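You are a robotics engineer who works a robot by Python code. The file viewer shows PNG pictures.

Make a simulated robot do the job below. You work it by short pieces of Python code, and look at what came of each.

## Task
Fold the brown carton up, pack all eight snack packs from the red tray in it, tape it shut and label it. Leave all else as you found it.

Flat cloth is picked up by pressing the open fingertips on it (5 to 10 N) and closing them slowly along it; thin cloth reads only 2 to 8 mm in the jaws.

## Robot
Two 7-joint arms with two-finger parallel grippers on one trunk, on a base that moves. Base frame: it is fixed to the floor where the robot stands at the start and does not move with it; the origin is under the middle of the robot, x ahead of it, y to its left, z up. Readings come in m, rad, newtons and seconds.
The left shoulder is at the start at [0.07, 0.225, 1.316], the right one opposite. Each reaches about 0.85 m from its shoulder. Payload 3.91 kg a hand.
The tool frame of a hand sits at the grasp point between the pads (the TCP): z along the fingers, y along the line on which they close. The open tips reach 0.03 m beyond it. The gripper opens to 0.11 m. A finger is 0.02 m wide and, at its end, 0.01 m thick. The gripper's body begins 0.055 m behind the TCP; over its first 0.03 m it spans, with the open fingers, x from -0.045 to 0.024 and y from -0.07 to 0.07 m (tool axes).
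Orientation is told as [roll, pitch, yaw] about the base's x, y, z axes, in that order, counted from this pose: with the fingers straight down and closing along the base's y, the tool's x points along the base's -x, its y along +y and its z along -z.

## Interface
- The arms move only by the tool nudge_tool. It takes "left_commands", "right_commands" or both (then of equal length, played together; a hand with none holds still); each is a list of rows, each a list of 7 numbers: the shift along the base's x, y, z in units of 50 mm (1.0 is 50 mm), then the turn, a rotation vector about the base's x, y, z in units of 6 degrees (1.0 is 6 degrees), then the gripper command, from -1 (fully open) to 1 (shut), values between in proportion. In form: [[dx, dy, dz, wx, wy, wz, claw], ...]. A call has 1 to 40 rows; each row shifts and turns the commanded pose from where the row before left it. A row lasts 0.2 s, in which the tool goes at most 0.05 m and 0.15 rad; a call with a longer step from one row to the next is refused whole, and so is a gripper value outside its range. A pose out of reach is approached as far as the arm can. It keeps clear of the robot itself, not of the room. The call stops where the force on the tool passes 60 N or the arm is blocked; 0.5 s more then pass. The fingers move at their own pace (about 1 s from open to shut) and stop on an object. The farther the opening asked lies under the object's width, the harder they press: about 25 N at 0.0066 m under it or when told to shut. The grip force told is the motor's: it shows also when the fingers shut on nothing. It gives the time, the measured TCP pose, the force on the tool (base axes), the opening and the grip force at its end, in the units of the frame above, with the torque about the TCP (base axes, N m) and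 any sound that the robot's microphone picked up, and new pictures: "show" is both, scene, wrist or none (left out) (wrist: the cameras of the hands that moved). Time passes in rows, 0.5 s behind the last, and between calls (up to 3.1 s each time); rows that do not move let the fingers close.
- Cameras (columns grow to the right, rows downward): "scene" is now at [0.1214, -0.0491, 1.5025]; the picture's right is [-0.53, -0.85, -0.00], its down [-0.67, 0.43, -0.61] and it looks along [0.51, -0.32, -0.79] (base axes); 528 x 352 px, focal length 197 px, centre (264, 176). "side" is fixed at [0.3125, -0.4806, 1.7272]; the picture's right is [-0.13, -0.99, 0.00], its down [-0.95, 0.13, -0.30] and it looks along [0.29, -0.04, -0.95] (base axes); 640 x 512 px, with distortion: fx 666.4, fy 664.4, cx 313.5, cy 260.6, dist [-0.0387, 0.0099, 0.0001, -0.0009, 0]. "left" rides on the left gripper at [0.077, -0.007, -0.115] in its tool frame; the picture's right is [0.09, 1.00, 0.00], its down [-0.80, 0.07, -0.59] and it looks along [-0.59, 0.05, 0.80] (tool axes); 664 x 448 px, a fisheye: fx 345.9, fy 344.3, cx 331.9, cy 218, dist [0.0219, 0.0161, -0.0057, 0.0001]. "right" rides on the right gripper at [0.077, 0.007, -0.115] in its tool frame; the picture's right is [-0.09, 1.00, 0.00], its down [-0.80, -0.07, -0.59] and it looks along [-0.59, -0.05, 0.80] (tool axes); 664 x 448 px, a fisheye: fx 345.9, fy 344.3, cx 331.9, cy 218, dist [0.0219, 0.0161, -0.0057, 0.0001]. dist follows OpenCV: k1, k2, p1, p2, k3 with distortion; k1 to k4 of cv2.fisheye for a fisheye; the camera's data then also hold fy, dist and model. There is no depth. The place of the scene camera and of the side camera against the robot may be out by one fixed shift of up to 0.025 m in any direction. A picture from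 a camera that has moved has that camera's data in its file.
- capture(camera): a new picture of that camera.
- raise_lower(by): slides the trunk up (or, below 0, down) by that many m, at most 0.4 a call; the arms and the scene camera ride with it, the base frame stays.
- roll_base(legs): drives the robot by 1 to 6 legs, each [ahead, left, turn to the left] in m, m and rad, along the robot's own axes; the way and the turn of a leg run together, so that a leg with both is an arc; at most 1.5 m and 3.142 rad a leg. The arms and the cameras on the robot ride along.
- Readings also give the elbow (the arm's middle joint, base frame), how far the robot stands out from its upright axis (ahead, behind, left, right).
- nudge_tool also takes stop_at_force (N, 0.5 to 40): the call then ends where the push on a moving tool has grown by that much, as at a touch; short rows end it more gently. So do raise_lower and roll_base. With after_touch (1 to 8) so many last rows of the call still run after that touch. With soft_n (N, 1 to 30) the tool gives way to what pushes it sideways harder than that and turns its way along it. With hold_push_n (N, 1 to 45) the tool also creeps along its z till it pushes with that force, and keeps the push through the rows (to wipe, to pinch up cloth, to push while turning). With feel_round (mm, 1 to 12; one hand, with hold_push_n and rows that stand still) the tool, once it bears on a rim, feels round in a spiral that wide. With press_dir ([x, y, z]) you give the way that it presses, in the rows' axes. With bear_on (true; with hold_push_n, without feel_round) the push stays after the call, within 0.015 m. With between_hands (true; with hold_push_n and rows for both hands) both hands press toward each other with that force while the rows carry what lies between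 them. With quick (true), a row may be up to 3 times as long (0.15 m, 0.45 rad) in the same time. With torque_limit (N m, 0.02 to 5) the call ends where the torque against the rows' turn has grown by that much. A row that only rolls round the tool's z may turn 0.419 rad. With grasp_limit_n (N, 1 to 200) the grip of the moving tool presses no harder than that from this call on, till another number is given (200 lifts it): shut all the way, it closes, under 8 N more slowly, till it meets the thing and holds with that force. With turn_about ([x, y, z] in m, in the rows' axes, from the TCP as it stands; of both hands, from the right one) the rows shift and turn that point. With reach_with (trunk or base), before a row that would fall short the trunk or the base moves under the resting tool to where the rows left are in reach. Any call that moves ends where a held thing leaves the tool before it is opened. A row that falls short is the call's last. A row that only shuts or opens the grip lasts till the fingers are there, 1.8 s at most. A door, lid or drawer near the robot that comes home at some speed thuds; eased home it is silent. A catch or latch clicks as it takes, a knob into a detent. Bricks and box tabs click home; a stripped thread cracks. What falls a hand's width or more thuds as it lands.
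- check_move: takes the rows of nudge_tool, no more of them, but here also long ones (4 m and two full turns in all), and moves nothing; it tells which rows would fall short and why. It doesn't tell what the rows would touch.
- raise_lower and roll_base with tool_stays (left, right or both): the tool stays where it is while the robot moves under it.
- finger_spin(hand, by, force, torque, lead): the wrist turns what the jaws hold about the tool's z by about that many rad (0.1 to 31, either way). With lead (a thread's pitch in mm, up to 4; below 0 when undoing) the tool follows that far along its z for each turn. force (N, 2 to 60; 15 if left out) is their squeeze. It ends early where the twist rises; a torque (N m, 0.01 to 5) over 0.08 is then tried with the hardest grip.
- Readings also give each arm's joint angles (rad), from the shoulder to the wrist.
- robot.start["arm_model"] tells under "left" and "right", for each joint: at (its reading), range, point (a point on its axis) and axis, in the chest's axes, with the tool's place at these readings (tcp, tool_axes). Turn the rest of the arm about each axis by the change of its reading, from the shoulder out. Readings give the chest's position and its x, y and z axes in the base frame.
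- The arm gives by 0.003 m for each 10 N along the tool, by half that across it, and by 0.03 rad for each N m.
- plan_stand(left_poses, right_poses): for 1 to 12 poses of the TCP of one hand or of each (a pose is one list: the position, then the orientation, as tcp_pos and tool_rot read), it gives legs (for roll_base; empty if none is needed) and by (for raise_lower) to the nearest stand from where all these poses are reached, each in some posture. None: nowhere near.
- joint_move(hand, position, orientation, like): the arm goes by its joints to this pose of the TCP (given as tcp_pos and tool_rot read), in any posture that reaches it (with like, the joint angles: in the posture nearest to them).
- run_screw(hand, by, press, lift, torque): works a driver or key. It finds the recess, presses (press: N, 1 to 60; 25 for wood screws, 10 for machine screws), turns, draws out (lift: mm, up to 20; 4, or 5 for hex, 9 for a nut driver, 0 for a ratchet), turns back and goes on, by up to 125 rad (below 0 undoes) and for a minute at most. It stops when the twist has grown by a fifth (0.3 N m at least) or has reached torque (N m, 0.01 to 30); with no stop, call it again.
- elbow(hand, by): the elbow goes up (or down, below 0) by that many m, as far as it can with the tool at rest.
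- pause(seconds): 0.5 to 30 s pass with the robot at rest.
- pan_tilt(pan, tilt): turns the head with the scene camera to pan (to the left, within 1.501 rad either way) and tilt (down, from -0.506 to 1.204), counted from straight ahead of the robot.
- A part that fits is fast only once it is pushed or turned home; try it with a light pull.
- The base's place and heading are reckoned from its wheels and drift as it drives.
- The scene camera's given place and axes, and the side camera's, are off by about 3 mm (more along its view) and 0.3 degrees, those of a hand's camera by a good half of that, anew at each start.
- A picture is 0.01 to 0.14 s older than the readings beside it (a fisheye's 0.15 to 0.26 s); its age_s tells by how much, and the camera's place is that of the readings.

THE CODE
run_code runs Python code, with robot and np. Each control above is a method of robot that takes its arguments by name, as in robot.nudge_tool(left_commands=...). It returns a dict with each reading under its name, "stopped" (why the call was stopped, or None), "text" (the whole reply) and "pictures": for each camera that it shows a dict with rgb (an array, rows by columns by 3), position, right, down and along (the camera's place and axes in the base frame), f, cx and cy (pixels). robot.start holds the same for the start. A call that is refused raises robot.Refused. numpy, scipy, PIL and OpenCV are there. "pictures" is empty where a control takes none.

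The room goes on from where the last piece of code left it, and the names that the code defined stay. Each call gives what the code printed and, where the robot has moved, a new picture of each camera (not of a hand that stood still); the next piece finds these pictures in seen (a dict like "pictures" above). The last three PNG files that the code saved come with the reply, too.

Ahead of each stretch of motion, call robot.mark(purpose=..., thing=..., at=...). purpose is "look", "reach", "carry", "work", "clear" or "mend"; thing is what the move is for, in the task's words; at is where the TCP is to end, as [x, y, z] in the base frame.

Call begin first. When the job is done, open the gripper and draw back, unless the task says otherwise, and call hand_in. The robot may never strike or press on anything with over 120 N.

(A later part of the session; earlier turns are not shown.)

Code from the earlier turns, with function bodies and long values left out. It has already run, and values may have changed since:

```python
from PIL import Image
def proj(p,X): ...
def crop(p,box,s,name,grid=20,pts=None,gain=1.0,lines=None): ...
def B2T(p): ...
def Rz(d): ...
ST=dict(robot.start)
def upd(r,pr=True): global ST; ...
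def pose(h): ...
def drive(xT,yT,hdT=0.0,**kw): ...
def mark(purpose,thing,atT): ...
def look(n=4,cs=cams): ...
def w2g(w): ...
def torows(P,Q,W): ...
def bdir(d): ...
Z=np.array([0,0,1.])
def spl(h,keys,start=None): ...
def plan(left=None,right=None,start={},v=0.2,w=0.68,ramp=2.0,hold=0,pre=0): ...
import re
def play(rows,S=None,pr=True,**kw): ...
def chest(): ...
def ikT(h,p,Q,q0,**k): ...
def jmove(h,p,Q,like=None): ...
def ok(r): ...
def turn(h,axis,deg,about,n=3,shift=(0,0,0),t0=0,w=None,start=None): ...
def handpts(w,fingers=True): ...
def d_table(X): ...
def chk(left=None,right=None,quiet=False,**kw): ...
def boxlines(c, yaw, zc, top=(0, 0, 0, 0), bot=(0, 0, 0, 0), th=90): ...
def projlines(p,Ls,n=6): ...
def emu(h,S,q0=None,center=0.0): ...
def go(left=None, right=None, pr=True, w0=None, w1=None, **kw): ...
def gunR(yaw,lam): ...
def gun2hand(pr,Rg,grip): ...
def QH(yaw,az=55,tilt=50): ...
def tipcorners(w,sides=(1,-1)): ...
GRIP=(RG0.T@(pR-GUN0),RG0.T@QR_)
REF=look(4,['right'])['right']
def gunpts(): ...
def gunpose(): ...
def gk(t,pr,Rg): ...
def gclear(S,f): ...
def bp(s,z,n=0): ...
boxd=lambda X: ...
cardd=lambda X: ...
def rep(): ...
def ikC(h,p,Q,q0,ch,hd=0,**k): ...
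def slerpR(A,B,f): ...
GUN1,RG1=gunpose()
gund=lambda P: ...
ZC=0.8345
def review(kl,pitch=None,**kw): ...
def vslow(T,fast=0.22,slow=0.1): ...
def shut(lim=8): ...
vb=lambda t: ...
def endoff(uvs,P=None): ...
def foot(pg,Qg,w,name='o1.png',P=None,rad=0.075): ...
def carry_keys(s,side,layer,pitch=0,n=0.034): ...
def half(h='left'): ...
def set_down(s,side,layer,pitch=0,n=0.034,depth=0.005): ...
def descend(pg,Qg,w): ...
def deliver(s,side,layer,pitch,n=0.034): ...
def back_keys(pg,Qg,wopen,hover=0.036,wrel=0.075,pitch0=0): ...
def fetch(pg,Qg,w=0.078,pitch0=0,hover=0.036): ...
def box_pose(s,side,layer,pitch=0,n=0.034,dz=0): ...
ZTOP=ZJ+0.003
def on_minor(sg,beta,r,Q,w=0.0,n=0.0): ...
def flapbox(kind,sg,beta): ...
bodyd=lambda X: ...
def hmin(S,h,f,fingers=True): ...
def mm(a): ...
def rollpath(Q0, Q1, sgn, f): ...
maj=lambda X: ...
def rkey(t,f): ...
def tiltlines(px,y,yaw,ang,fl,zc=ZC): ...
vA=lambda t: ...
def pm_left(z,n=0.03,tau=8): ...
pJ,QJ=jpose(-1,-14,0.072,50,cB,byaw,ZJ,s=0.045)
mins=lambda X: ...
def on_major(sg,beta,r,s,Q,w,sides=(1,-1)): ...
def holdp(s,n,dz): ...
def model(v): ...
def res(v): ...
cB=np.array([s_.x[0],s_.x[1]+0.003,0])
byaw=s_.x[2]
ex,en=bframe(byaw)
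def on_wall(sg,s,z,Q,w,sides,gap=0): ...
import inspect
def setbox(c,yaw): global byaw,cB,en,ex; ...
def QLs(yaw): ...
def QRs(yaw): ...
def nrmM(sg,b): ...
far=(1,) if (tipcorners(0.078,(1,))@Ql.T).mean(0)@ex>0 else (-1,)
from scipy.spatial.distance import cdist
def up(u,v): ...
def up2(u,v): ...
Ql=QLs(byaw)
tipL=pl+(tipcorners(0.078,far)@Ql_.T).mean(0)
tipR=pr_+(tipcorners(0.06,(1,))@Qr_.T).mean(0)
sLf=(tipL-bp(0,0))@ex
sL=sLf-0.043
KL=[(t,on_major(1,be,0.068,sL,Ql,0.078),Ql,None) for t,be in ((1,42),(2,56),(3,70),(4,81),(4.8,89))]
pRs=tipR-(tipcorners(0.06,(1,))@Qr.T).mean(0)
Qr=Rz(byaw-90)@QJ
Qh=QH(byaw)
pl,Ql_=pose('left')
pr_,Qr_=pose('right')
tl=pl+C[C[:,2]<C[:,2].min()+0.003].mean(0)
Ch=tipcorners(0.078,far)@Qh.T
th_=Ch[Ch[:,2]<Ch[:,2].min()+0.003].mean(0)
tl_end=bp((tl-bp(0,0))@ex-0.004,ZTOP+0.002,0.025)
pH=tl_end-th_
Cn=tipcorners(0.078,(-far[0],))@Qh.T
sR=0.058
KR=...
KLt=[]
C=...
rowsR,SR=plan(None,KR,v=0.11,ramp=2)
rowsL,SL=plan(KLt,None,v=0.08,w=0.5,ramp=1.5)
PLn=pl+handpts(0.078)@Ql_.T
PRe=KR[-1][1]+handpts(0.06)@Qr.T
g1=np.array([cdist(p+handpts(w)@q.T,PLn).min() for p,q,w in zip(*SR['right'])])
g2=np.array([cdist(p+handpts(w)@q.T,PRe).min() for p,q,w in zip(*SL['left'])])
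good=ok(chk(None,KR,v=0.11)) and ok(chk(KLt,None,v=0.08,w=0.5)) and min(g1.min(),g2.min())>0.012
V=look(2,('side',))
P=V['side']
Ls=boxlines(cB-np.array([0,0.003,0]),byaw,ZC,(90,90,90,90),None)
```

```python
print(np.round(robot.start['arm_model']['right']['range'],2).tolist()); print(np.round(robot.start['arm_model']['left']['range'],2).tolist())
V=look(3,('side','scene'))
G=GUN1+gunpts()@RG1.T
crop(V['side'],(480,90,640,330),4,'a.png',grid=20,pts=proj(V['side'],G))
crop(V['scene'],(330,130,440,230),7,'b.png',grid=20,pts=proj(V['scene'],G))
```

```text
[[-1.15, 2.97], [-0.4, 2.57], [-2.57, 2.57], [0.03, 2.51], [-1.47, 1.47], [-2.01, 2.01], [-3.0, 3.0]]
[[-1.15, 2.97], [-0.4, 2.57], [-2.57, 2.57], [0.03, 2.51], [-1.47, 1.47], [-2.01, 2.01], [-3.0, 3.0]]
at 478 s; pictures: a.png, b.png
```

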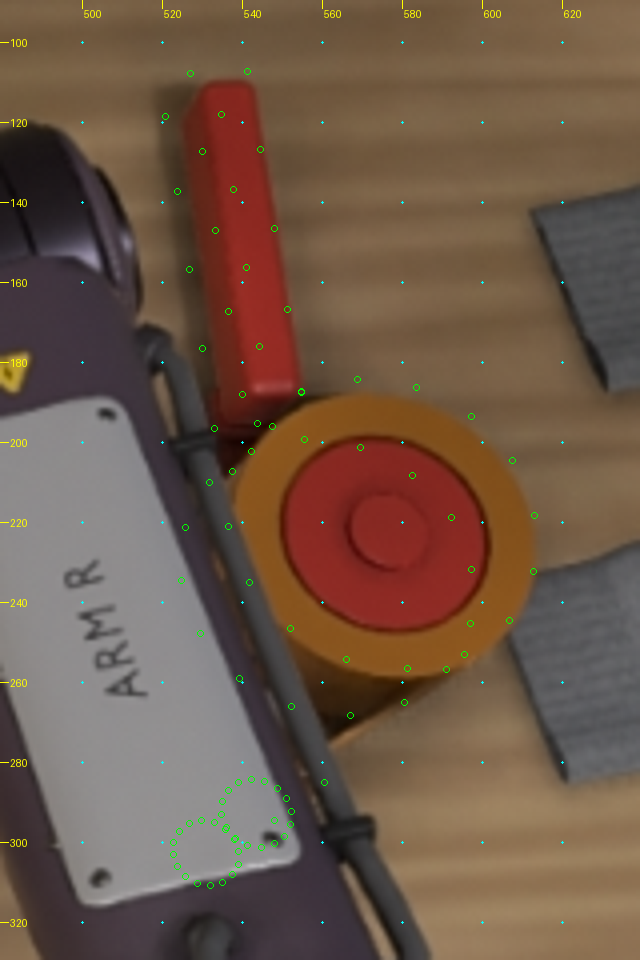

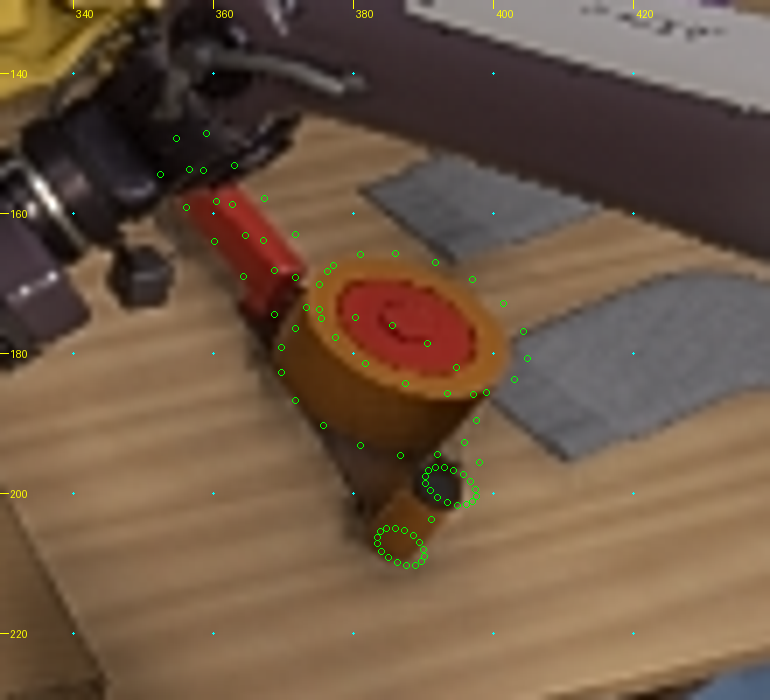

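```python
RGn=Rz(np.degrees(np.arctan2(RG1[1,0],RG1[0,0]))); GUNn=np.array([0.1004,-0.342,0.809])
pG,QG=gun2hand(GUNn,RGn,GRIP); print(pG,QG[:,2])
def rpose(s,dz,lam): return gun2hand(bp(s,ZTOP+dz),gunR(byaw,lam),GRIP)
def seq(h,poses,q,ch,hd,n=5,center=0.02):
    out=[]
    for (p0,Q0),(p1,Q1) in zip(poses[:-1],poses[1:]):
        E=0;M=9
        for u in np.linspace(0,1,n+1)[1:]:
            q,e,mg,pts=ikC(h,p0+(p1-p0)*u,slerpR(Q0,Q1,u),q,np.array(ch),hd,it=14,center=center); E=max(E,e);M=min(M,mg)
        out.append((q,E,M,pts))
    return out
qR=np.array(ST['right_joint angles']); qL=np.array(ST['left_joint angles'])
for bx,by,hd,cz in [(-0.335,0.013,0,1.2),(-0.335,0.013,0,1.1),(-0.335,0.013,0,1.0),(-0.335,0.013,8,1.1),(-0.335,0.013,8,1.0),(-0.335,-0.04,8,1.05),(-0.335,0.06,0,1.05),(-0.335,-0.04,0,1.05)]:
    ch=(bx-0.005,by,cz)
    q,e,mg,_=ikC('right',pG+Z*0.1,QG,qR,np.array(ch),hd)
    poses=[(pG+Z*0.1,QG),(pG,QG),(pG+Z*0.1,QG),(rpose(0.16,0.03,0)[0]+[0,-0.1,0],rpose(0.16,0.03,0)[1]),rpose(0.1455,-0.047,0),rpose(0.13,0.009,10),rpose(0.0,0.009,20)]
    o=seq('right',poses,q,ch,hd)
    ql,el,ml,pts=ikC('left',*pose('left'),qL,np.array(ch),hd)
    print((bx,by,hd,cz),'R err',[round(x[1],3) for x in o],'mg',[round(x[2],2) for x in o],'L',round(el,3),round(ml,2),'elbowR',o[3][3][3].round(2)); print('    q grasp',o[0][0].round(2),'far',o[3][0].round(2),'L',ql.round(2))
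```

```text
[ 0.2967 -0.3704  0.8152] [ 0.576   0.0138 -0.8173]
(-0.335, 0.013, 0, 1.2) R err [np.float64(0.0), np.float64(0.0), np.float64(0.0), np.float64(0.0), np.float64(0.0), np.float64(0.0)] mg [np.float64(0.59), np.float64(0.51), np.float64(0.49), np.float64(0.43), np.float64(0.53), np.float64(0.71)] L 0.0 0.42 elbowR [-0.01 -0.24  1.05]
    q grasp [ 0.93  1.02 -1.17  1.33 -0.69 -0.33  1.56] far [ 1.01  0.14 -1.    0.47 -0.03  1.54  1.15] L [ 0.58  0.73 -0.86  2.09 -0.82 -0.55  1.19]
(-0.335, 0.013, 0, 1.1) R err [np.float64(0.0), np.float64(0.0), np.float64(0.0), np.float64(0.0), np.float64(0.0), np.float64(0.0)] mg [np.float64(0.4), np.float64(0.32), np.float64(0.65), np.float64(0.69), np.float64(0.75), np.float64(0.66)] L 0.0 0.31 elbowR [-0.01 -0.29  0.96]
    q grasp [ 1.29  1.12 -1.39  1.48 -0.87 -0.27  1.76] far [ 1.03  0.31 -0.99  0.86  0.12  1.28  1.39] L [ 1.17  0.84 -1.16  2.2  -0.94 -0.38  1.7 ]
(-0.335, 0.013, 0, 1.0) R err [np.float64(0.0), np.float64(0.0), np.float64(0.0), np.float64(0.0), np.float64(0.0), np.float64(0.0)] mg [np.float64(0.25), np.float64(0.17), np.float64(0.48), np.float64(0.78), np.float64(0.81), np.float64(0.61)] L 0.0 0.0 elbowR [-0.   -0.31  0.89]
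    q grasp [ 1.67  1.14 -1.59  1.52 -1.06 -0.17  1.89] far [ 1.15  0.38 -1.    1.01  0.19  1.11  1.58] L [ 0.4  -0.29 -0.43  2.23  0.72 -2.01 -1.03]
(-0.335, 0.013, 8, 1.1) R err [np.float64(0.0), np.float64(0.0), np.float64(0.0), np.float64(0.0), np.float64(0.0), np.float64(0.0)] mg [np.float64(0.37), np.float64(0.3), np.float64(0.7), np.float64(0.77), np.float64(0.83), np.float64(0.55)] L 0.0 0.43 elbowR [-0.   -0.31  0.95]
    q grasp [ 1.06  1.36 -1.18  1.6  -0.86 -0.27  1.77] far [ 0.93  0.55 -0.97  1.06  0.34  1.19  1.55] L [ 1.22  0.64 -1.22  2.08 -0.94 -0.36  1.64]
(-0.335, 0.013, 8, 1.0) R err [np.float64(0.0), np.float64(0.0), np.float64(0.0), np.float64(0.0), np.float64(0.0), np.float64(0.0)] mg [np.float64(0.17), np.float64(0.1), np.float64(0.43), np.float64(0.92), np.float64(0.99), np.float64(0.49)] L 0.0 0.0 elbowR [ 0.01 -0.33  0.89]
    q grasp [ 1.66  1.39 -1.56  1.63 -1.09 -0.19  1.88] far [ 1.1   0.63 -1.06  1.18  0.44  1.02  1.76] L [ 0.48 -0.32 -0.57  2.09  0.95 -2.   -1.19]
(-0.335, -0.04, 8, 1.05) R err [np.float64(0.0), np.float64(0.0), np.float64(0.0), np.float64(0.0), np.float64(0.0), np.float64(0.0)] mg [np.float64(0.26), np.float64(0.18), np.float64(0.57), np.float64(0.9), np.float64(0.93), np.float64(0.54)] L 0.0 0.01 elbowR [ 0.02 -0.35  0.92]
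    q grasp [ 1.47  1.32 -1.49  1.7  -0.99 -0.31  1.97] far [ 1.06  0.5  -1.1   1.09  0.43  1.04  1.63] L [ 0.33 -0.3  -0.44  2.15  0.98 -2.   -1.43]
(-0.335, 0.06, 0, 1.05) R err [np.float64(0.0), np.float64(0.0), np.float64(0.0), np.float64(0.0), np.float64(0.0), np.float64(0.0)] mg [np.float64(0.33), np.float64(0.25), np.float64(0.54), np.float64(0.69), np.float64(0.78), np.float64(0.61)] L 0.0 0.12 elbowR [-0.02 -0.27  0.92]
    q grasp [ 1.47  1.18 -1.48  1.43 -0.95 -0.15  1.72] far [ 1.06  0.43 -0.94  0.97  0.13  1.25  1.51] L [ 0.3  -0.28 -0.6   2.15  0.97 -1.81 -1.18]
(-0.335, -0.04, 0, 1.05) R err [np.float64(0.0), np.float64(0.0), np.float64(0.0), np.float64(0.0), np.float64(0.0), np.float64(0.0)] mg [np.float64(0.3), np.float64(0.22), np.float64(0.57), np.float64(0.65), np.float64(0.68), np.float64(0.66)] L 0.0 0.0 elbowR [ 0.   -0.32  0.93]
    q grasp [ 1.5   1.07 -1.52  1.58 -1.   -0.3   1.96] far [ 1.11  0.25 -1.05  0.9   0.21  1.14  1.48] L [ 0.25 -0.27 -0.29  2.28  0.82 -2.01 -1.32]
at 478 s; pictures: none, as the robot has not moved
```

```python
f2=lambda o:' '.join('%.3f/%.2f'%(x[1],x[2]) for x in o)
pHs=holdp(-0.045,0.066,0)
for bx1,bx2,by,hd,cz in [(-0.335,-0.455,0.013,8,1.1),(-0.335,-0.455,0.013,4,1.1),(-0.36,-0.46,0.013,8,1.1),(-0.39,-0.39,0.013,8,1.1),(-0.41,-0.41,0.013,12,1.08)]:
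    ch=np.array((bx1-0.005,by,cz)); ch2=np.array((bx2-0.005,by,cz))
    q,e,mg,_=ikC('right',pG+Z*0.1,QG,qR,ch,hd)
    o=seq('right',[(pG+Z*0.1,QG),(pG,QG),(pG+Z*0.1,QG),rpose(0.16,-0.03,0),rpose(0.1455,-0.047,0),rpose(0.13,0.009,10),rpose(0.06,0.009,20)],q,ch,hd)
    o2=seq('right',[rpose(0.06+bx2-bx1,0.009,20),rpose(-0.13,0.009,28),rpose(-0.1455,-0.003,70),rpose(-0.1455,-0.05,70),rpose(-0.1455,-0.05,84),rpose(-0.1455,-0.05,36)],o[-1][0],ch2,hd)
    ql,el,ml,pts=ikC('left',*pose('left'),qL,ch,hd); ql2,el2,ml2,pts=ikC('left',pHs,Qh,ql,ch2,hd)
    print((bx1,bx2,by,hd,cz),f2(o),'|',f2(o2),'| L %.3f/%.2f %.3f/%.2f'%(el,ml,el2,ml2)); print('    ',o2[2][0].round(2),o2[2][3][3].round(2))
for lam in (60,70,84):
    G=bp(-0.1455,ZTOP-0.05)+gunpts()@gunR(byaw,lam).T; print(lam,G[:,0].min())
pr_,Qr_=pose('right'); zG=QG[:,2]
KR=[(0.8,pr_+Z*0.03-en*0.02,Qr_,None),(2.2,np.array([0.22,-0.22,0.975]),slerpR(Qr_,QG,0.55),0.05),(3.6,pG-zG*0.075,QG,0.045),(4.6,pG,QG,0.045)]
r=chk(None,KR); rows,S=plan(None,KR); o=emu('right',S['right']); print(f2(o))
```

```text
(-0.335, -0.455, 0.013, 8, 1.1) 0.000/0.37 0.000/0.30 0.000/0.73 0.000/0.80 0.000/0.83 0.000/0.78 | 0.000/0.47 0.000/0.27 0.000/0.28 0.000/0.36 0.000/0.40 | L 0.000/0.43 0.000/0.60
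     [ 0.82  1.24 -1.35  2.16 -0.27  1.14 -0.41] [-0.23 -0.46  1.02]
(-0.335, -0.455, 0.013, 4, 1.1) 0.000/0.40 0.000/0.32 0.000/0.71 0.000/0.76 0.000/0.80 0.000/0.84 | 0.000/0.52 0.000/0.32 0.000/0.33 0.000/0.41 0.000/0.45 | L 0.000/0.37 0.000/0.61
     [ 0.93  1.14 -1.43  2.11 -0.29  1.14 -0.39] [-0.24 -0.46  1.01]
(-0.36, -0.46, 0.013, 8, 1.1) 0.000/0.39 0.000/0.32 0.000/0.71 0.000/0.72 0.000/0.76 0.000/0.85 | 0.000/0.48 0.000/0.28 0.000/0.30 0.000/0.37 0.000/0.42 | L 0.000/0.53 0.000/0.60
     [ 0.83  1.23 -1.35  2.14 -0.27  1.14 -0.4 ] [-0.23 -0.46  1.02]
(-0.39, -0.39, 0.013, 8, 1.1) 0.000/0.41 0.000/0.33 0.000/0.46 0.000/0.49 0.000/0.65 0.000/0.77 | 0.000/0.24 0.000/0.07 0.000/0.09 0.000/0.18 0.000/0.22 | L 0.000/0.51 0.000/0.44
     [ 0.55  1.32 -1.17  2.34 -0.36  1.03 -0.54] [-0.2  -0.47  1.02]
(-0.41, -0.41, 0.013, 12, 1.08) 0.000/0.37 0.000/0.30 0.000/0.43 0.000/0.47 0.000/0.66 0.000/0.78 | 0.000/0.24 0.000/0.05 0.000/0.07 0.000/0.15 0.000/0.18 | L 0.000/0.53 0.000/0.58
     [ 0.43  1.43 -1.03  2.37 -0.22  1.07 -0.43] [-0.2  -0.47  1.03]
60 -0.24332389675766872
70 -0.26838360466895017
84 -0.2896731072476253
16 rows: right hand would fall short: row 16 (row 16: the arm is stretched; short by 0.016 m and 0.0 rad; the last pose is in reach with the trunk moved by -0.05 m; with reach_with the robot looks for a place from which the rows are in reach)
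0.000/0.60 0.000/0.59 0.000/0.59 0.000/0.60 0.000/0.60 0.000/0.62 0.000/0.63 0.000/0.64 0.000/0.66 0.000/0.69 0.000/0.72 0.000/0.76 0.000/0.80 0.000/0.60 0.000/0.10 0.016/0.11
at 478 s; pictures: scene, side
```

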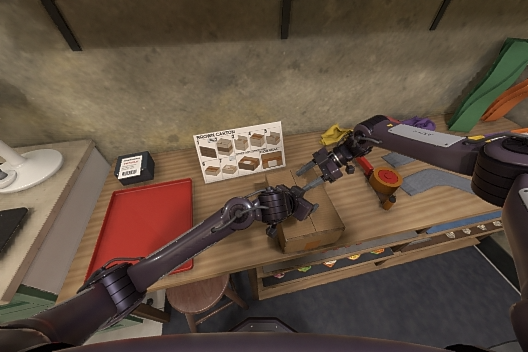

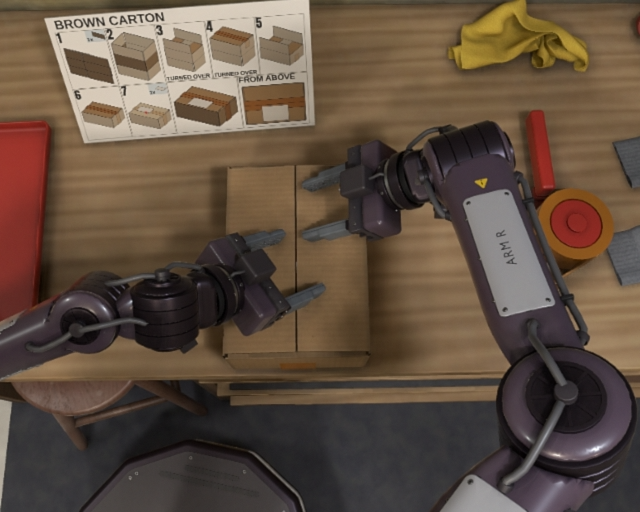

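```python
pl,Ql_=pose('left')
KR=[(0.8,pr_+Z*0.028-en*0.022,Qr_,None),(2.2,np.array([0.225,-0.22,0.965]),slerpR(Qr_,QG,0.55),0.05),(3.6,pG-zG*0.085,QG,0.045)]
KL=[(0.6,pl-Z*0.002,Ql_,None),(3.6,pl-Z*0.002,Ql_,None)]
rows,S=plan(KL,KR,v=0.2)
GP=GUNn+gunpts()@RGn.T
a=hmin(S,'right',boxd); b=hmin(S,'right',gund); print(mm(a),mm(b),mm(hmin(S,'right',cardd).min()))
if ok(chk(KL,KR,v=0.2)) and a[2:].min()>0.004 and b.min()>0.02:
    mark('reach','tape gun',pG)
    r=play(rows,S)
    print('left dz',mm(pose('left')[0]-pH+Z*0.002))
    if not r['stopped'] and 4<ST['left_force'][2]<20:
        r=drive(-0.345,0.013,7,tool_stays='both')
        if not r['stopped']:
            r=upd(robot.raise_lower(by=float(1.10-chest()[2]),tool_stays='both')); print(chest())
        print('left dz',mm(pose('left')[0]-pH+Z*0.002))
V=look(2,('side',)); P=V['side']
Ls=boxlines(cB-np.array([0,0.003,0]),byaw,ZC,(90,90,90,90),None)
crop(P,(205,130,385,385),4.2,'b.png',grid=0,gain=1.3,lines=projlines(P,Ls))
```

```text
[ -1  16  33  37  42  50  62  79  99 120 143 168 188 201 209] [165 169 160 149 142 139 139 139 139 131 106  81  55  31  19] 174
14 rows: every row is in reach
at 478 s; pictures: scene, side, b.png
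```

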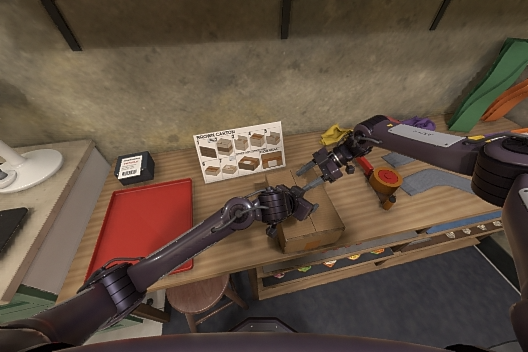

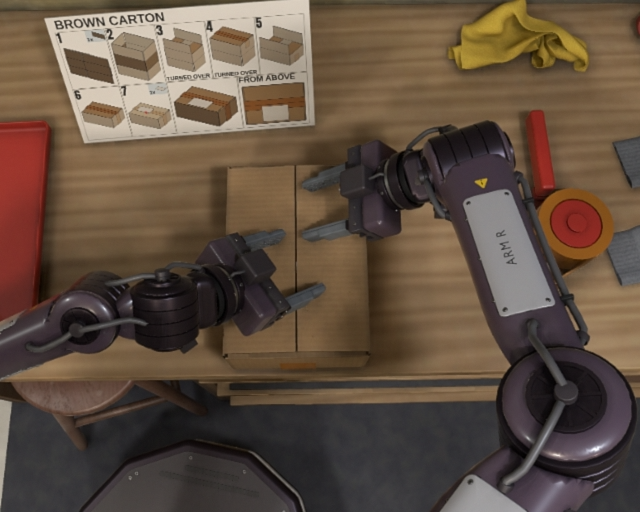

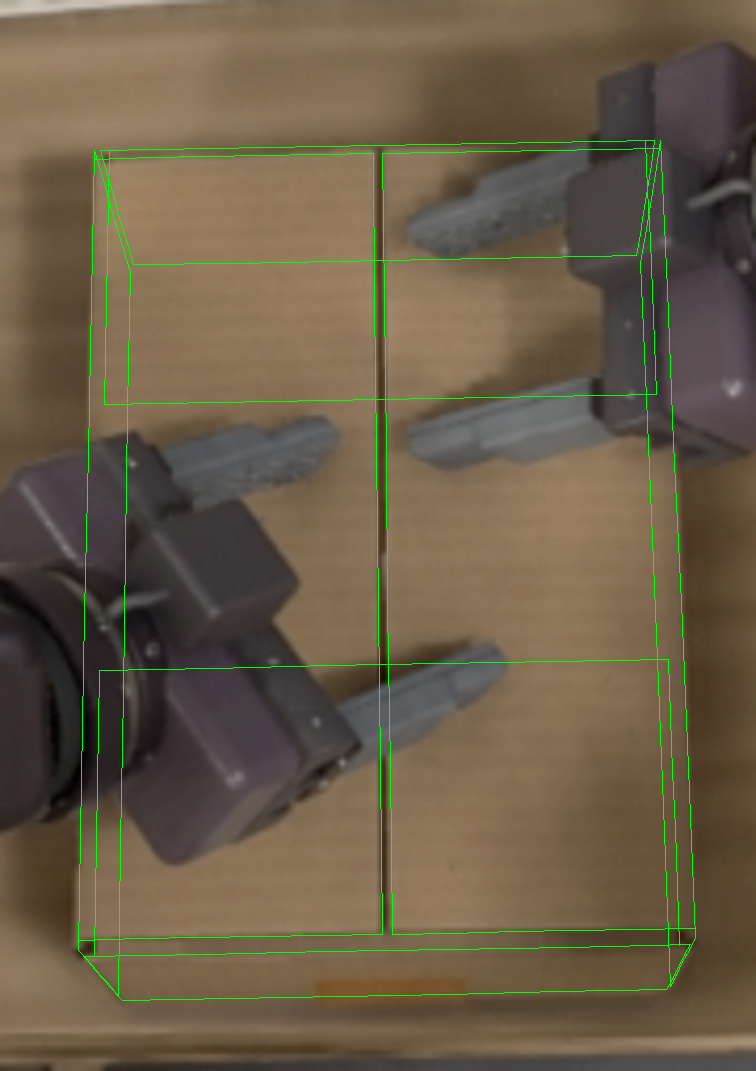

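```python
if a[2:].min()>0.004 and b.min()>0.015:
    mark('reach','tape gun',pG)
    r=play(rows,S)
    print('left dz',mm(pose('left')[0]-pH+Z*0.002))
    if not r['stopped'] and 4<ST['left_force'][2]<20:
        r=drive(-0.345,0.013,7,tool_stays='both')
        if not r['stopped']:
            r=upd(robot.raise_lower(by=float(1.10-chest()[2]),tool_stays='both')); print(chest())
        print('left dz',mm(pose('left')[0]-pH+Z*0.002))
V=look(2,('side',)); P=V['side']
Ls=boxlines(cB-np.array([0,0.003,0]),byaw,ZC,(90,90,90,90),None)
crop(P,(205,130,385,385),4.2,'b.png',grid=0,gain=1.3,lines=projlines(P,Ls))
```

```text
t=481.1 stopped=None
 l p=[0.119  0.0116 0.9156] z=[ 0.44 -0.63 -0.64] x=[-0.37  0.52 -0.77] F=[-0.7  0.6  5.6] M=[-0.08 -0.08  0.03] w=0.0779 g=0.2 q=[ 0.47  0.27 -0.98  1.79 -0.38 -0.92  0.83]
 r p=[ 0.2479 -0.3701  0.8852] z=[ 0.57  0.02 -0.82] x=[-0.82 -0.03 -0.57] F=[0.2 0.  0.7] M=[-0.01 -0.01  0.02] w=0.0461 g=0.2 q=[ 1.34  0.86 -1.69  0.77 -0.65  0.26  1.38]
 | left joints allow a turn about the tool's z of: [5.585, -1.571] right joints allow a turn about the tool's z of: [6.109, -4.887] stops so far: 3, the hardest at 62 N
   left off by [-1.2  0.1  1.3] mm 0.4 deg
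   right off by [0.2 1.5 0.5] mm 0.4 deg
left dz [-1 -1  0]
t=486.2 stopped=None
 l p=[0.1226 0.0181 0.9164] z=[ 0.45 -0.63 -0.64] x=[-0.37  0.52 -0.77] F=[0.6 0.1 7.5] M=[-0.09 -0.11  0.  ] w=0.0779 g=0.2 q=[ 0.44  0.46 -0.78  1.86 -0.84 -0.57  0.86]
 r p=[ 0.2509 -0.3623  0.8845] z=[ 0.58  0.02 -0.82] x=[-0.82 -0.03 -0.58] F=[ 0.1  0.1 -0.6] M=[-0.02  0.01  0.01] w=0.0461 g=0.0 q=[ 1.18  1.38 -1.58  1.65 -0.58 -0.28  1.79]
 | stops so far: 3, the hardest at 62 N
base T [-0.3469  0.0237] 7.1021409131831525 chest [-0.3491  0.0186  1.2412] [0.573, 0.266, 0.42, 0.575]
t=488.8 stopped=None
 l p=[0.1223 0.0179 0.9181] z=[ 0.45 -0.63 -0.63] x=[-0.37  0.51 -0.78] F=[-1.4  1.1  5.7] M=[-0.05 -0.06  0.02] w=0.0778 g=0.0 q=[ 0.74  0.38 -0.65  2.   -1.32 -0.58  1.39]
 r p=[ 0.2516 -0.3632  0.8852] z=[ 0.58  0.02 -0.82] x=[-0.82 -0.03 -0.58] F=[-0.7 -0.9 -0.7] M=[ 0.02 -0.03  0.  ] w=0.0461 g=0.1 q=[ 1.41  1.47 -1.38  1.77 -1.02 -0.23  1.89]
 | stops so far: 3, the hardest at 62 N
[-0.3469  0.0201  1.0987]
left dz [2 6 3]
at 489 s; pictures: scene, right, left, side, b.png
```

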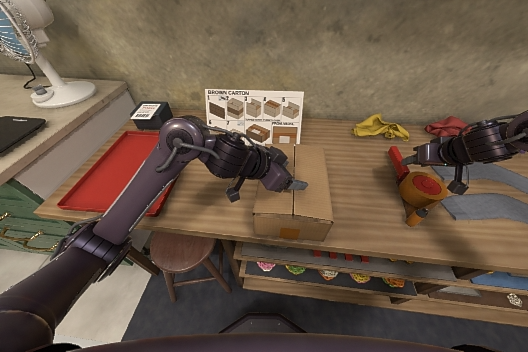

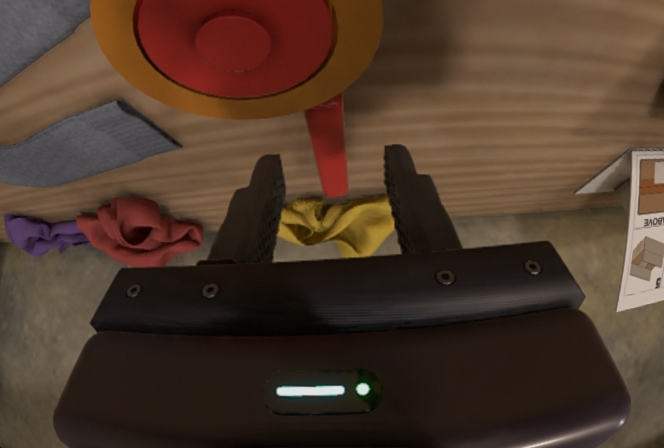

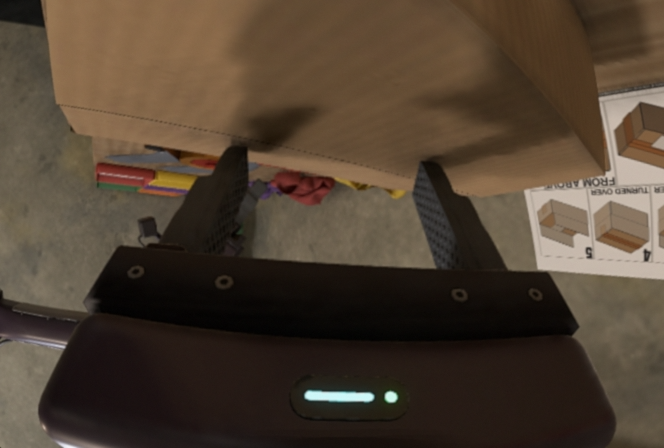

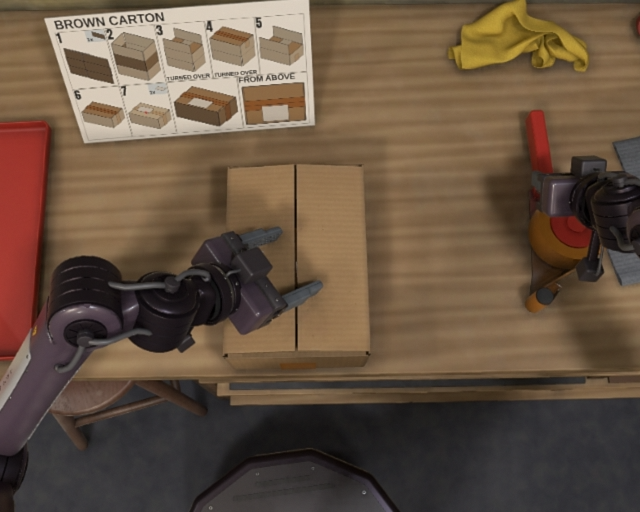

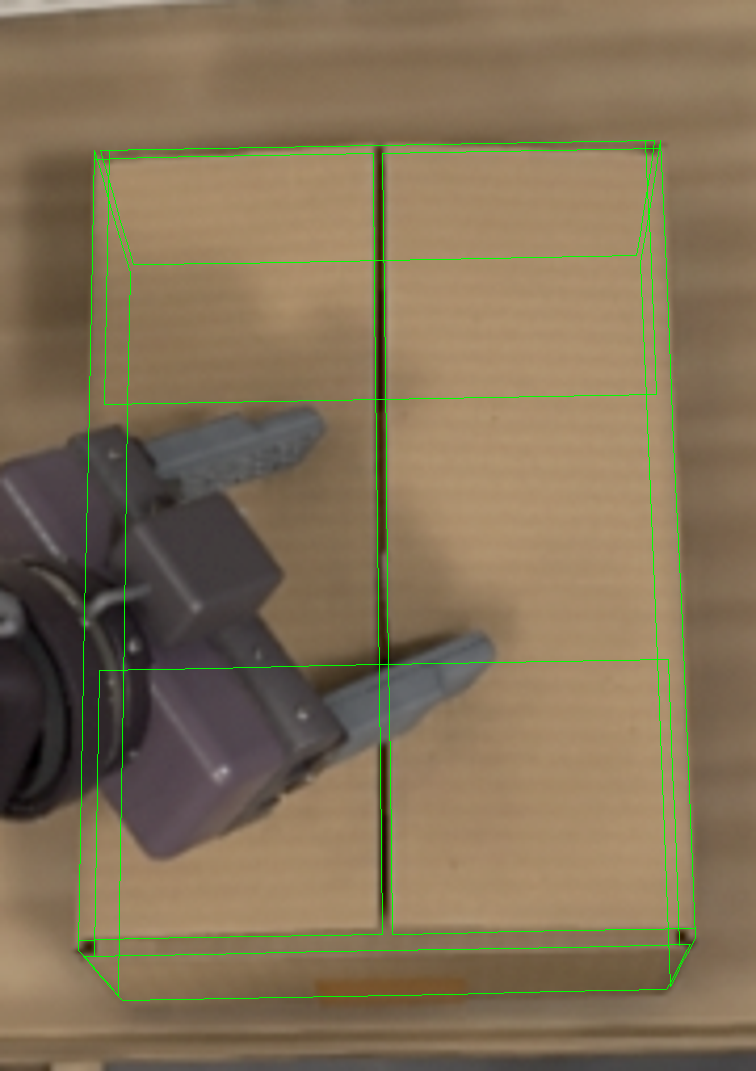

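```python
V=look(3,('scene','right','left','side'))
setbox((0.1445,0.000),90.3)
Ls=boxlines(cB,byaw,ZC,(90,90,90,90),None)
crop(V['scene'],(230,130,350,250),7,'a.png',grid=0,lines=projlines(V['scene'],Ls))
def gunlines(p,R):
    A=np.linspace(0,6.283,25); L=[[[0.1046+0.055*np.cos(a),-0.0606+0.055*np.sin(a),0.027] for a in A],[[0.012*np.cos(a),0.012*np.sin(a),0.027] for a in A]]
    for z in (0.016,):
        L.append([[0.17,-0.044,z],[0.293,-0.044,z],[0.293,-0.022,z],[0.17,-0.022,z],[0.17,-0.044,z]])
    return [p+np.array(l)@R.T for l in L]
crop(V['right'],(60,0,460,260),2.6,'b.png',grid=0,lines=projlines(V['right'],gunlines(GUNn,RGn),3))
crop(V['left'],(0,0,664,260),1.7,'c.png',grid=0,lines=projlines(V['left'],Ls,20))
```

```text
at 489 s; pictures: a.png, b.png, c.png
```

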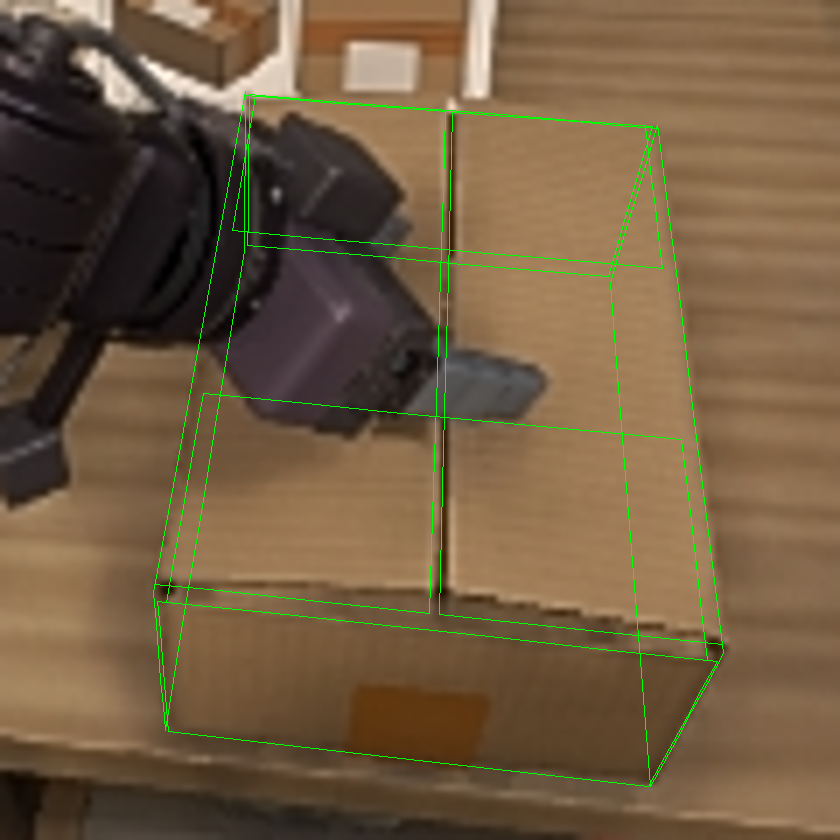

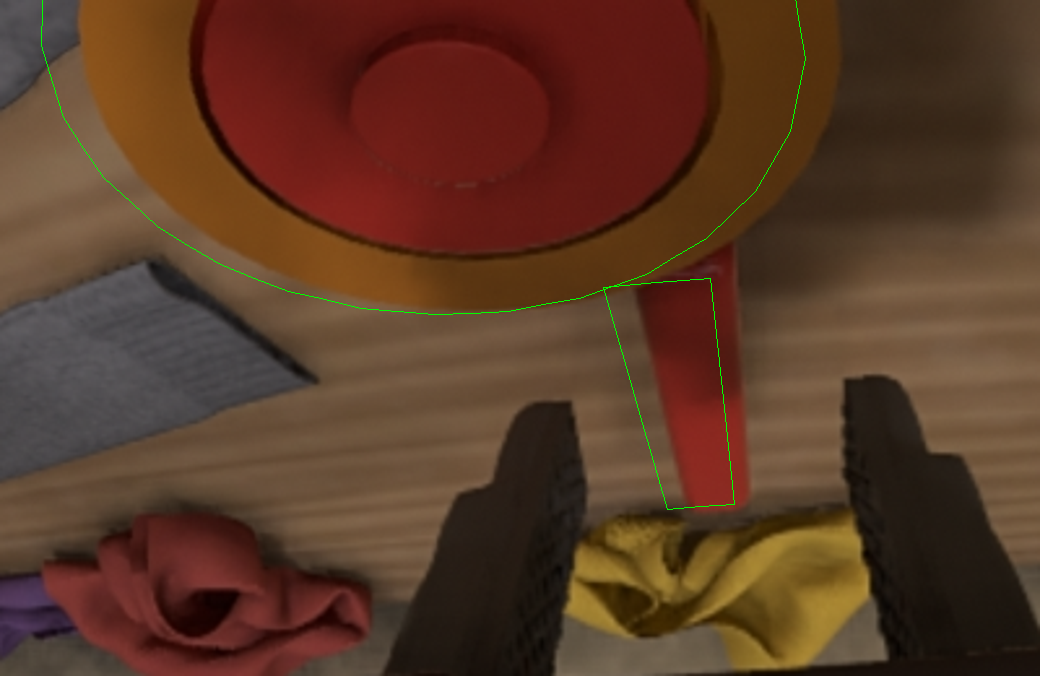

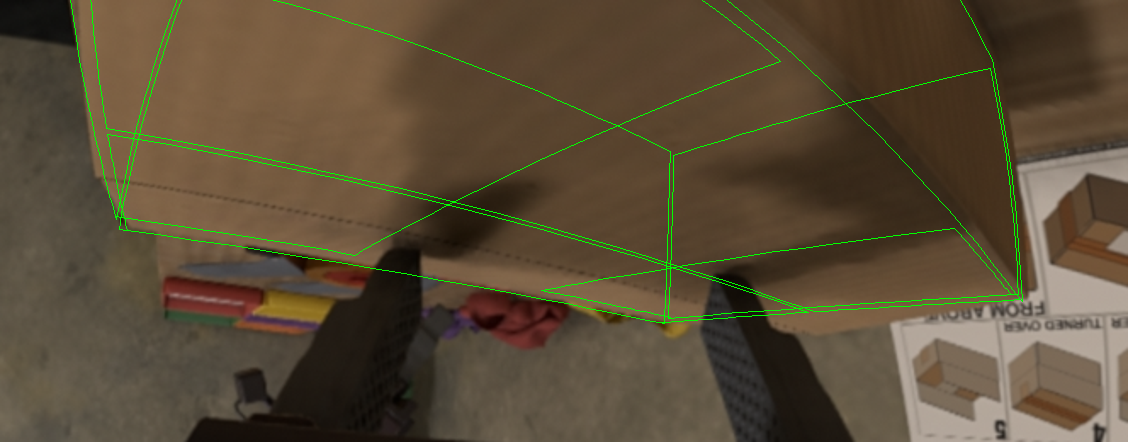

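```python
setbox((0.1445,-0.0005),90.3)
GUNn=np.array([0.0997,-0.3363,0.809]); pG,QG=gun2hand(GUNn,RGn,GRIP); zG=QG[:,2]
pl,Ql_=pose('left')
pHold=pH+np.array([0.001,0.003,-0.0055])
KL=[(1.5,pHold,Qh,None),(2,pHold,Qh,None)]
KR=[(1,pG-zG*0.04,QG,None),(2,pG,QG,None)]
if ok(chk(KL,KR,v=0.09)):
    mark('reach','tape gun',pG)
    r=go(KL,KR,v=0.09,ramp=2,w1={'right':0.0})
    print('left dz',mm(pose('left')[0]-pH+Z*0.002))
V=look(2,('right',))
pr_,Rg=gunpose()
print(pr_,Rg.round(3))
a=np.hstack([REF['rgb'][:300,60:560],V['right']['rgb'][:300,60:560]]); Image.fromarray(a).resize((1500,450)).save('a.png')
```

```text
6 rows: every row is in reach
t=491.3 stopped=None
 l p=[0.1215 0.0155 0.9137] z=[ 0.44 -0.63 -0.64] x=[-0.37  0.52 -0.77] F=[-0.9  0.2  7.7] M=[-0.09 -0.12  0.01] w=0.0779 g=0.3 q=[ 0.83  0.45 -0.77  2.01 -1.23 -0.53  1.44]
 r p=[ 0.2953 -0.3636  0.8141] z=[ 0.57  0.01 -0.82] x=[-0.82 -0.02 -0.57] F=[-0.8  0.2  0.4] M=[-0.02 -0.   -0.07] w=0.0219 g=25.0 q=[ 1.3   1.31 -1.45  1.54 -0.83 -0.24  1.8 ]
 | left joints allow a turn about the tool's z of: [4.712, -1.571] right joints allow a turn about the tool's z of: [1.222, -4.887] stops so far: 3, the hardest at 62 N
   left off by [0.2 0.2 2. ] mm 0.4 deg
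   right off by [-0.7  1.1 -1.1] mm 0.3 deg
left dz [ 1  3 -1]
[ 0.0991 -0.3345  0.8085] [[ 1.    -0.024  0.003]
 [ 0.024  1.    -0.002]
 [-0.003  0.002  1.   ]]
at 491 s; pictures: scene, right, left, side, a.png
```

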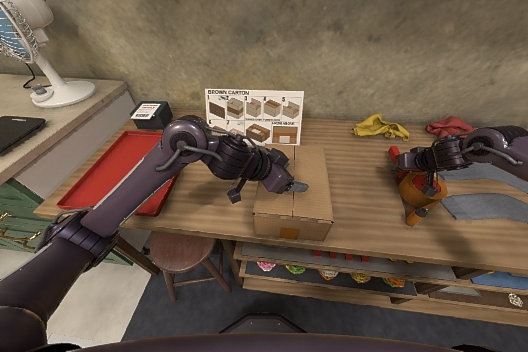

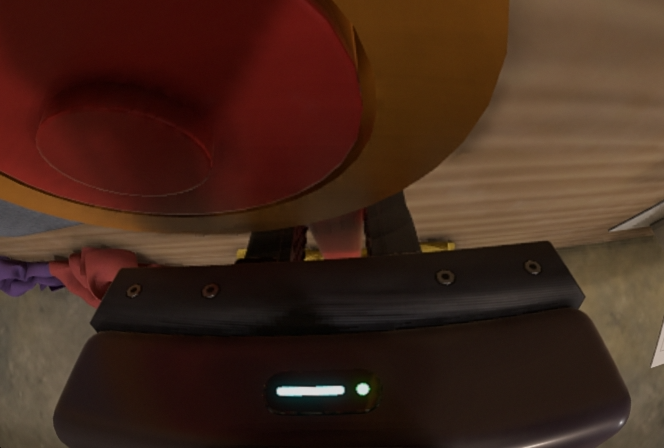

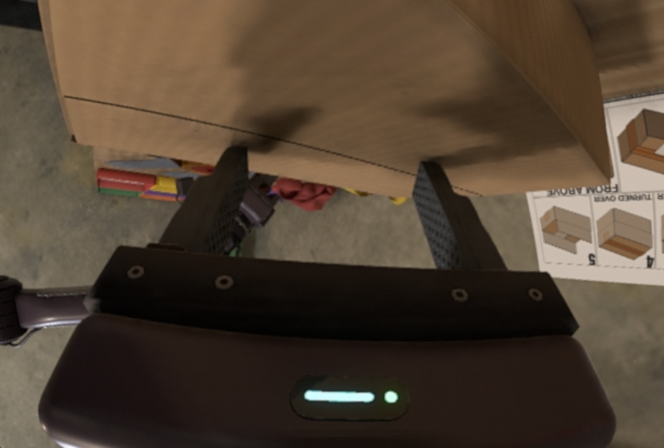

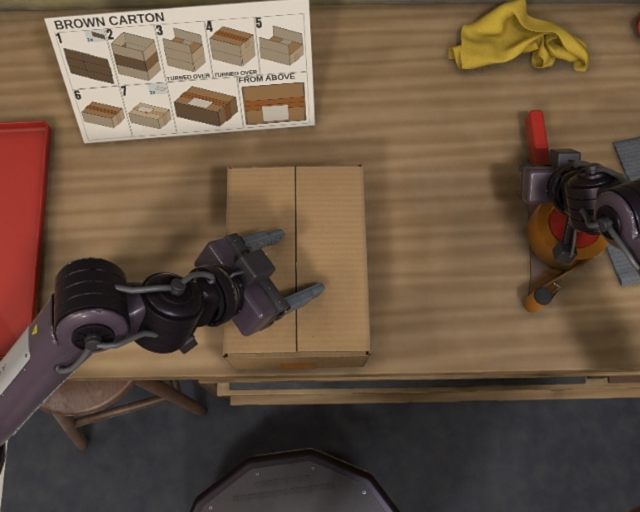

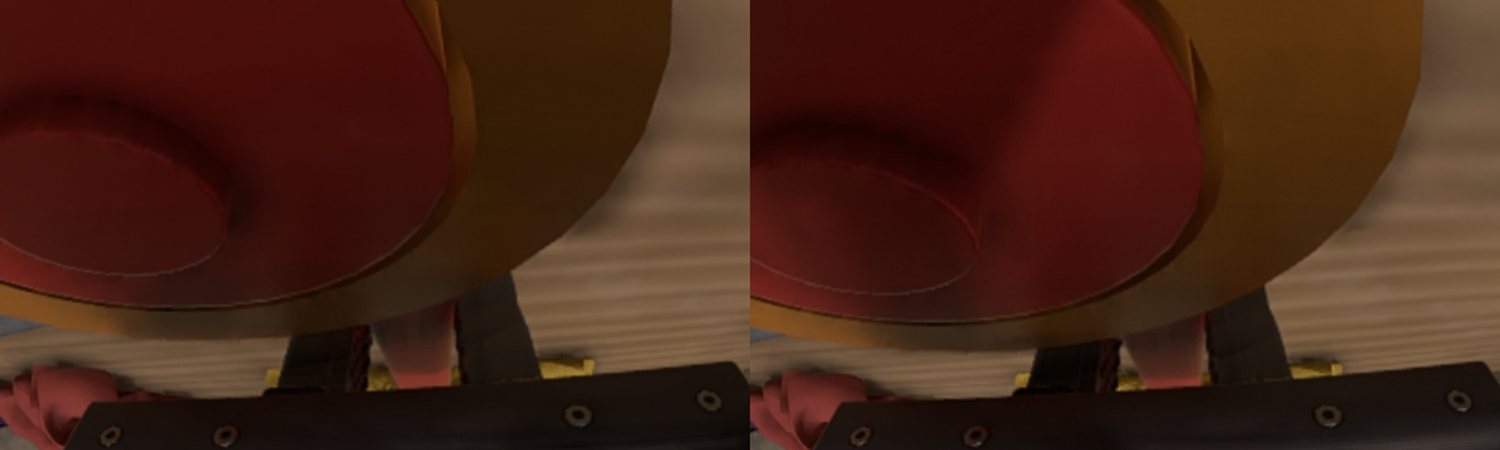

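```python
GRIP=(np.array([0.195,-0.0337,0.0047]),GRIP[1]); REF2=V['right']
g0,Rg0=gunpose(); GUN2,RG2=g0.copy(),Rg0.copy(); PG2,QG2=pose('right')
RF=gunR(byaw,-2); gF=bp(0.1335+0.012+0.007,ZTOP-0.050)
KR=[gk(0.7,g0+[0.004,0.004,0.04],slerpR(Rg0,RF,0.03)),gk(2.0,[0.205,-0.235,0.895],slerpR(Rg0,RF,0.42)),gk(3.2,[0.295,-0.115,0.868],slerpR(Rg0,RF,0.85)),gk(4.0,gF+[0.006,-0.035,0.004],slerpR(Rg0,RF,0.99)),gk(4.6,gF,RF)]
pl,Ql_=pose('left'); KL=[(2,pl,Ql_,None),(4,pl-Z*0.0045,Ql_,None),(4.6,pl-Z*0.0045,Ql_,None)]
rows,S=plan(KL,KR,v=0.2,w=0.62); print(len(rows['right']))
for nm,f in (('card',cardd),('box',boxd),('table',d_table)): print(nm,'gun',mm(gclear(S['right'],f)),'hand',mm(hmin(S,'right',f)).min())
good=ok(chk(KL,KR,v=0.2,w=0.62))
o=emu('right',S['right']); print(f2(o[::3])); print('elbow/wrist z',np.round([min(x[3][3][2],x[3][4][2],x[3][5][2]) for x in o[::2]],2))
```

```text
20
card gun [315 312 298 270 241 214 189 166 151 145 148 150 152 137 120 100  74  47  33  38  39] hand 73
box gun [228 227 221 208 191 169 149 130 113 100  90  80  67  52  35  16   8  16  14  10   7] hand 29
table gun [ 0 18 46 61 70 76 81 83 85 85 83 81 79 77 75 73 71 65 56 49 47] hand 4
20 rows: every row is in reach
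0.000/0.60 0.000/0.67 0.000/0.92 0.000/1.03 0.000/1.17 0.000/1.00 0.000/0.74
elbow/wrist z [0.99 1.04 1.05 1.06 1.05 1.03 1.01 0.98 0.95 0.91]
at 491 s; pictures: scene, side
```

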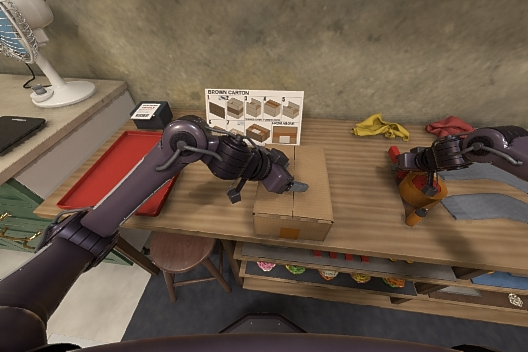

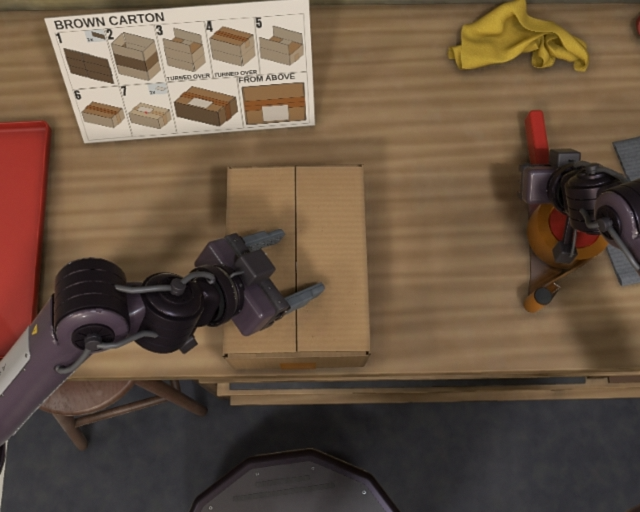

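```python
KR=[gk(0.7,g0+[0.004,0.004,0.04],slerpR(Rg0,RF,0.03)),gk(2.0,[0.21,-0.24,0.895],slerpR(Rg0,RF,0.42)),gk(3.2,[0.304,-0.125,0.868],slerpR(Rg0,RF,0.85)),gk(4.0,gF+[0.008,-0.038,0.004],slerpR(Rg0,RF,0.99)),gk(4.6,gF,RF)]
rows,S=plan(KL,KR,v=0.2,w=0.62)
a=gclear(S['right'],boxd); b=gclear(S['right'],cardd); print(mm(a),mm(b).min())
if ok(chk(KL,KR,v=0.2,w=0.62)) and a.min()>0.005 and b.min()>0.02:
    mark('carry','tape gun',KR[-1][1])
    r=play(rows,S); rep()
    print('left dz',mm(pose('left')[0]-pH+Z*0.002))
V=look(2,('right','side'))
a=np.hstack([REF2['rgb'][:300,60:560],V['right']['rgb'][:300,60:560]]); Image.fromarray(a).resize((1500,450)).save('a.png')
g,Rg=gunpose(); off=np.array([0,0.005,0])
crop(V['side'],(220,20,440,240),4.5,'b.png',grid=0,gain=1.3,pts=proj(V['side'],g-off+gunpts()@Rg.T),lines=projlines(V['side'],boxlines(cB-off,byaw,ZC,(90,90,90,90),None)))
```

```text
[228 227 221 208 192 170 151 133 117 105  96  87  74  59  43  26  19  24  18  11   7] 31
20 rows: every row is in reach
t=495.8 stopped=None
 l p=[0.1226 0.0168 0.9116] z=[ 0.45 -0.63 -0.63] x=[-0.37  0.52 -0.77] F=[ 0.2  1.4 13.8] M=[-0.14 -0.16  0.01] w=0.0778 g=0.0 q=[ 0.82  0.45 -0.77  2.01 -1.22 -0.53  1.42]
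 r p=[ 0.337  -0.0036  1.033 ] z=[0.02 0.82 0.57] x=[-0.03  0.57 -0.82] F=[-0.1  0.2 -3.9] M=[-0.01  0.08 -0.03] w=0.0219 g=25.1 q=[ 0.98  0.46 -0.97  0.89  0.29  1.25  1.56]
 | left joints allow a turn about the tool's z of: [4.712, -1.571] right joints allow a turn about the tool's z of: [2.793, -5.236] stops so far: 3, the hardest at 62 N
   left off by [1.1 1.2 2.4] mm 0.4 deg
   right off by [-0.5  0.6  0.3] mm 0.2 deg
roller s,n,dz 0.1519 0.0003 -0.0497 lam -2.0
left dz [ 2  4 -4]
at 496 s; pictures: scene, right, side, a.png, b.png
```

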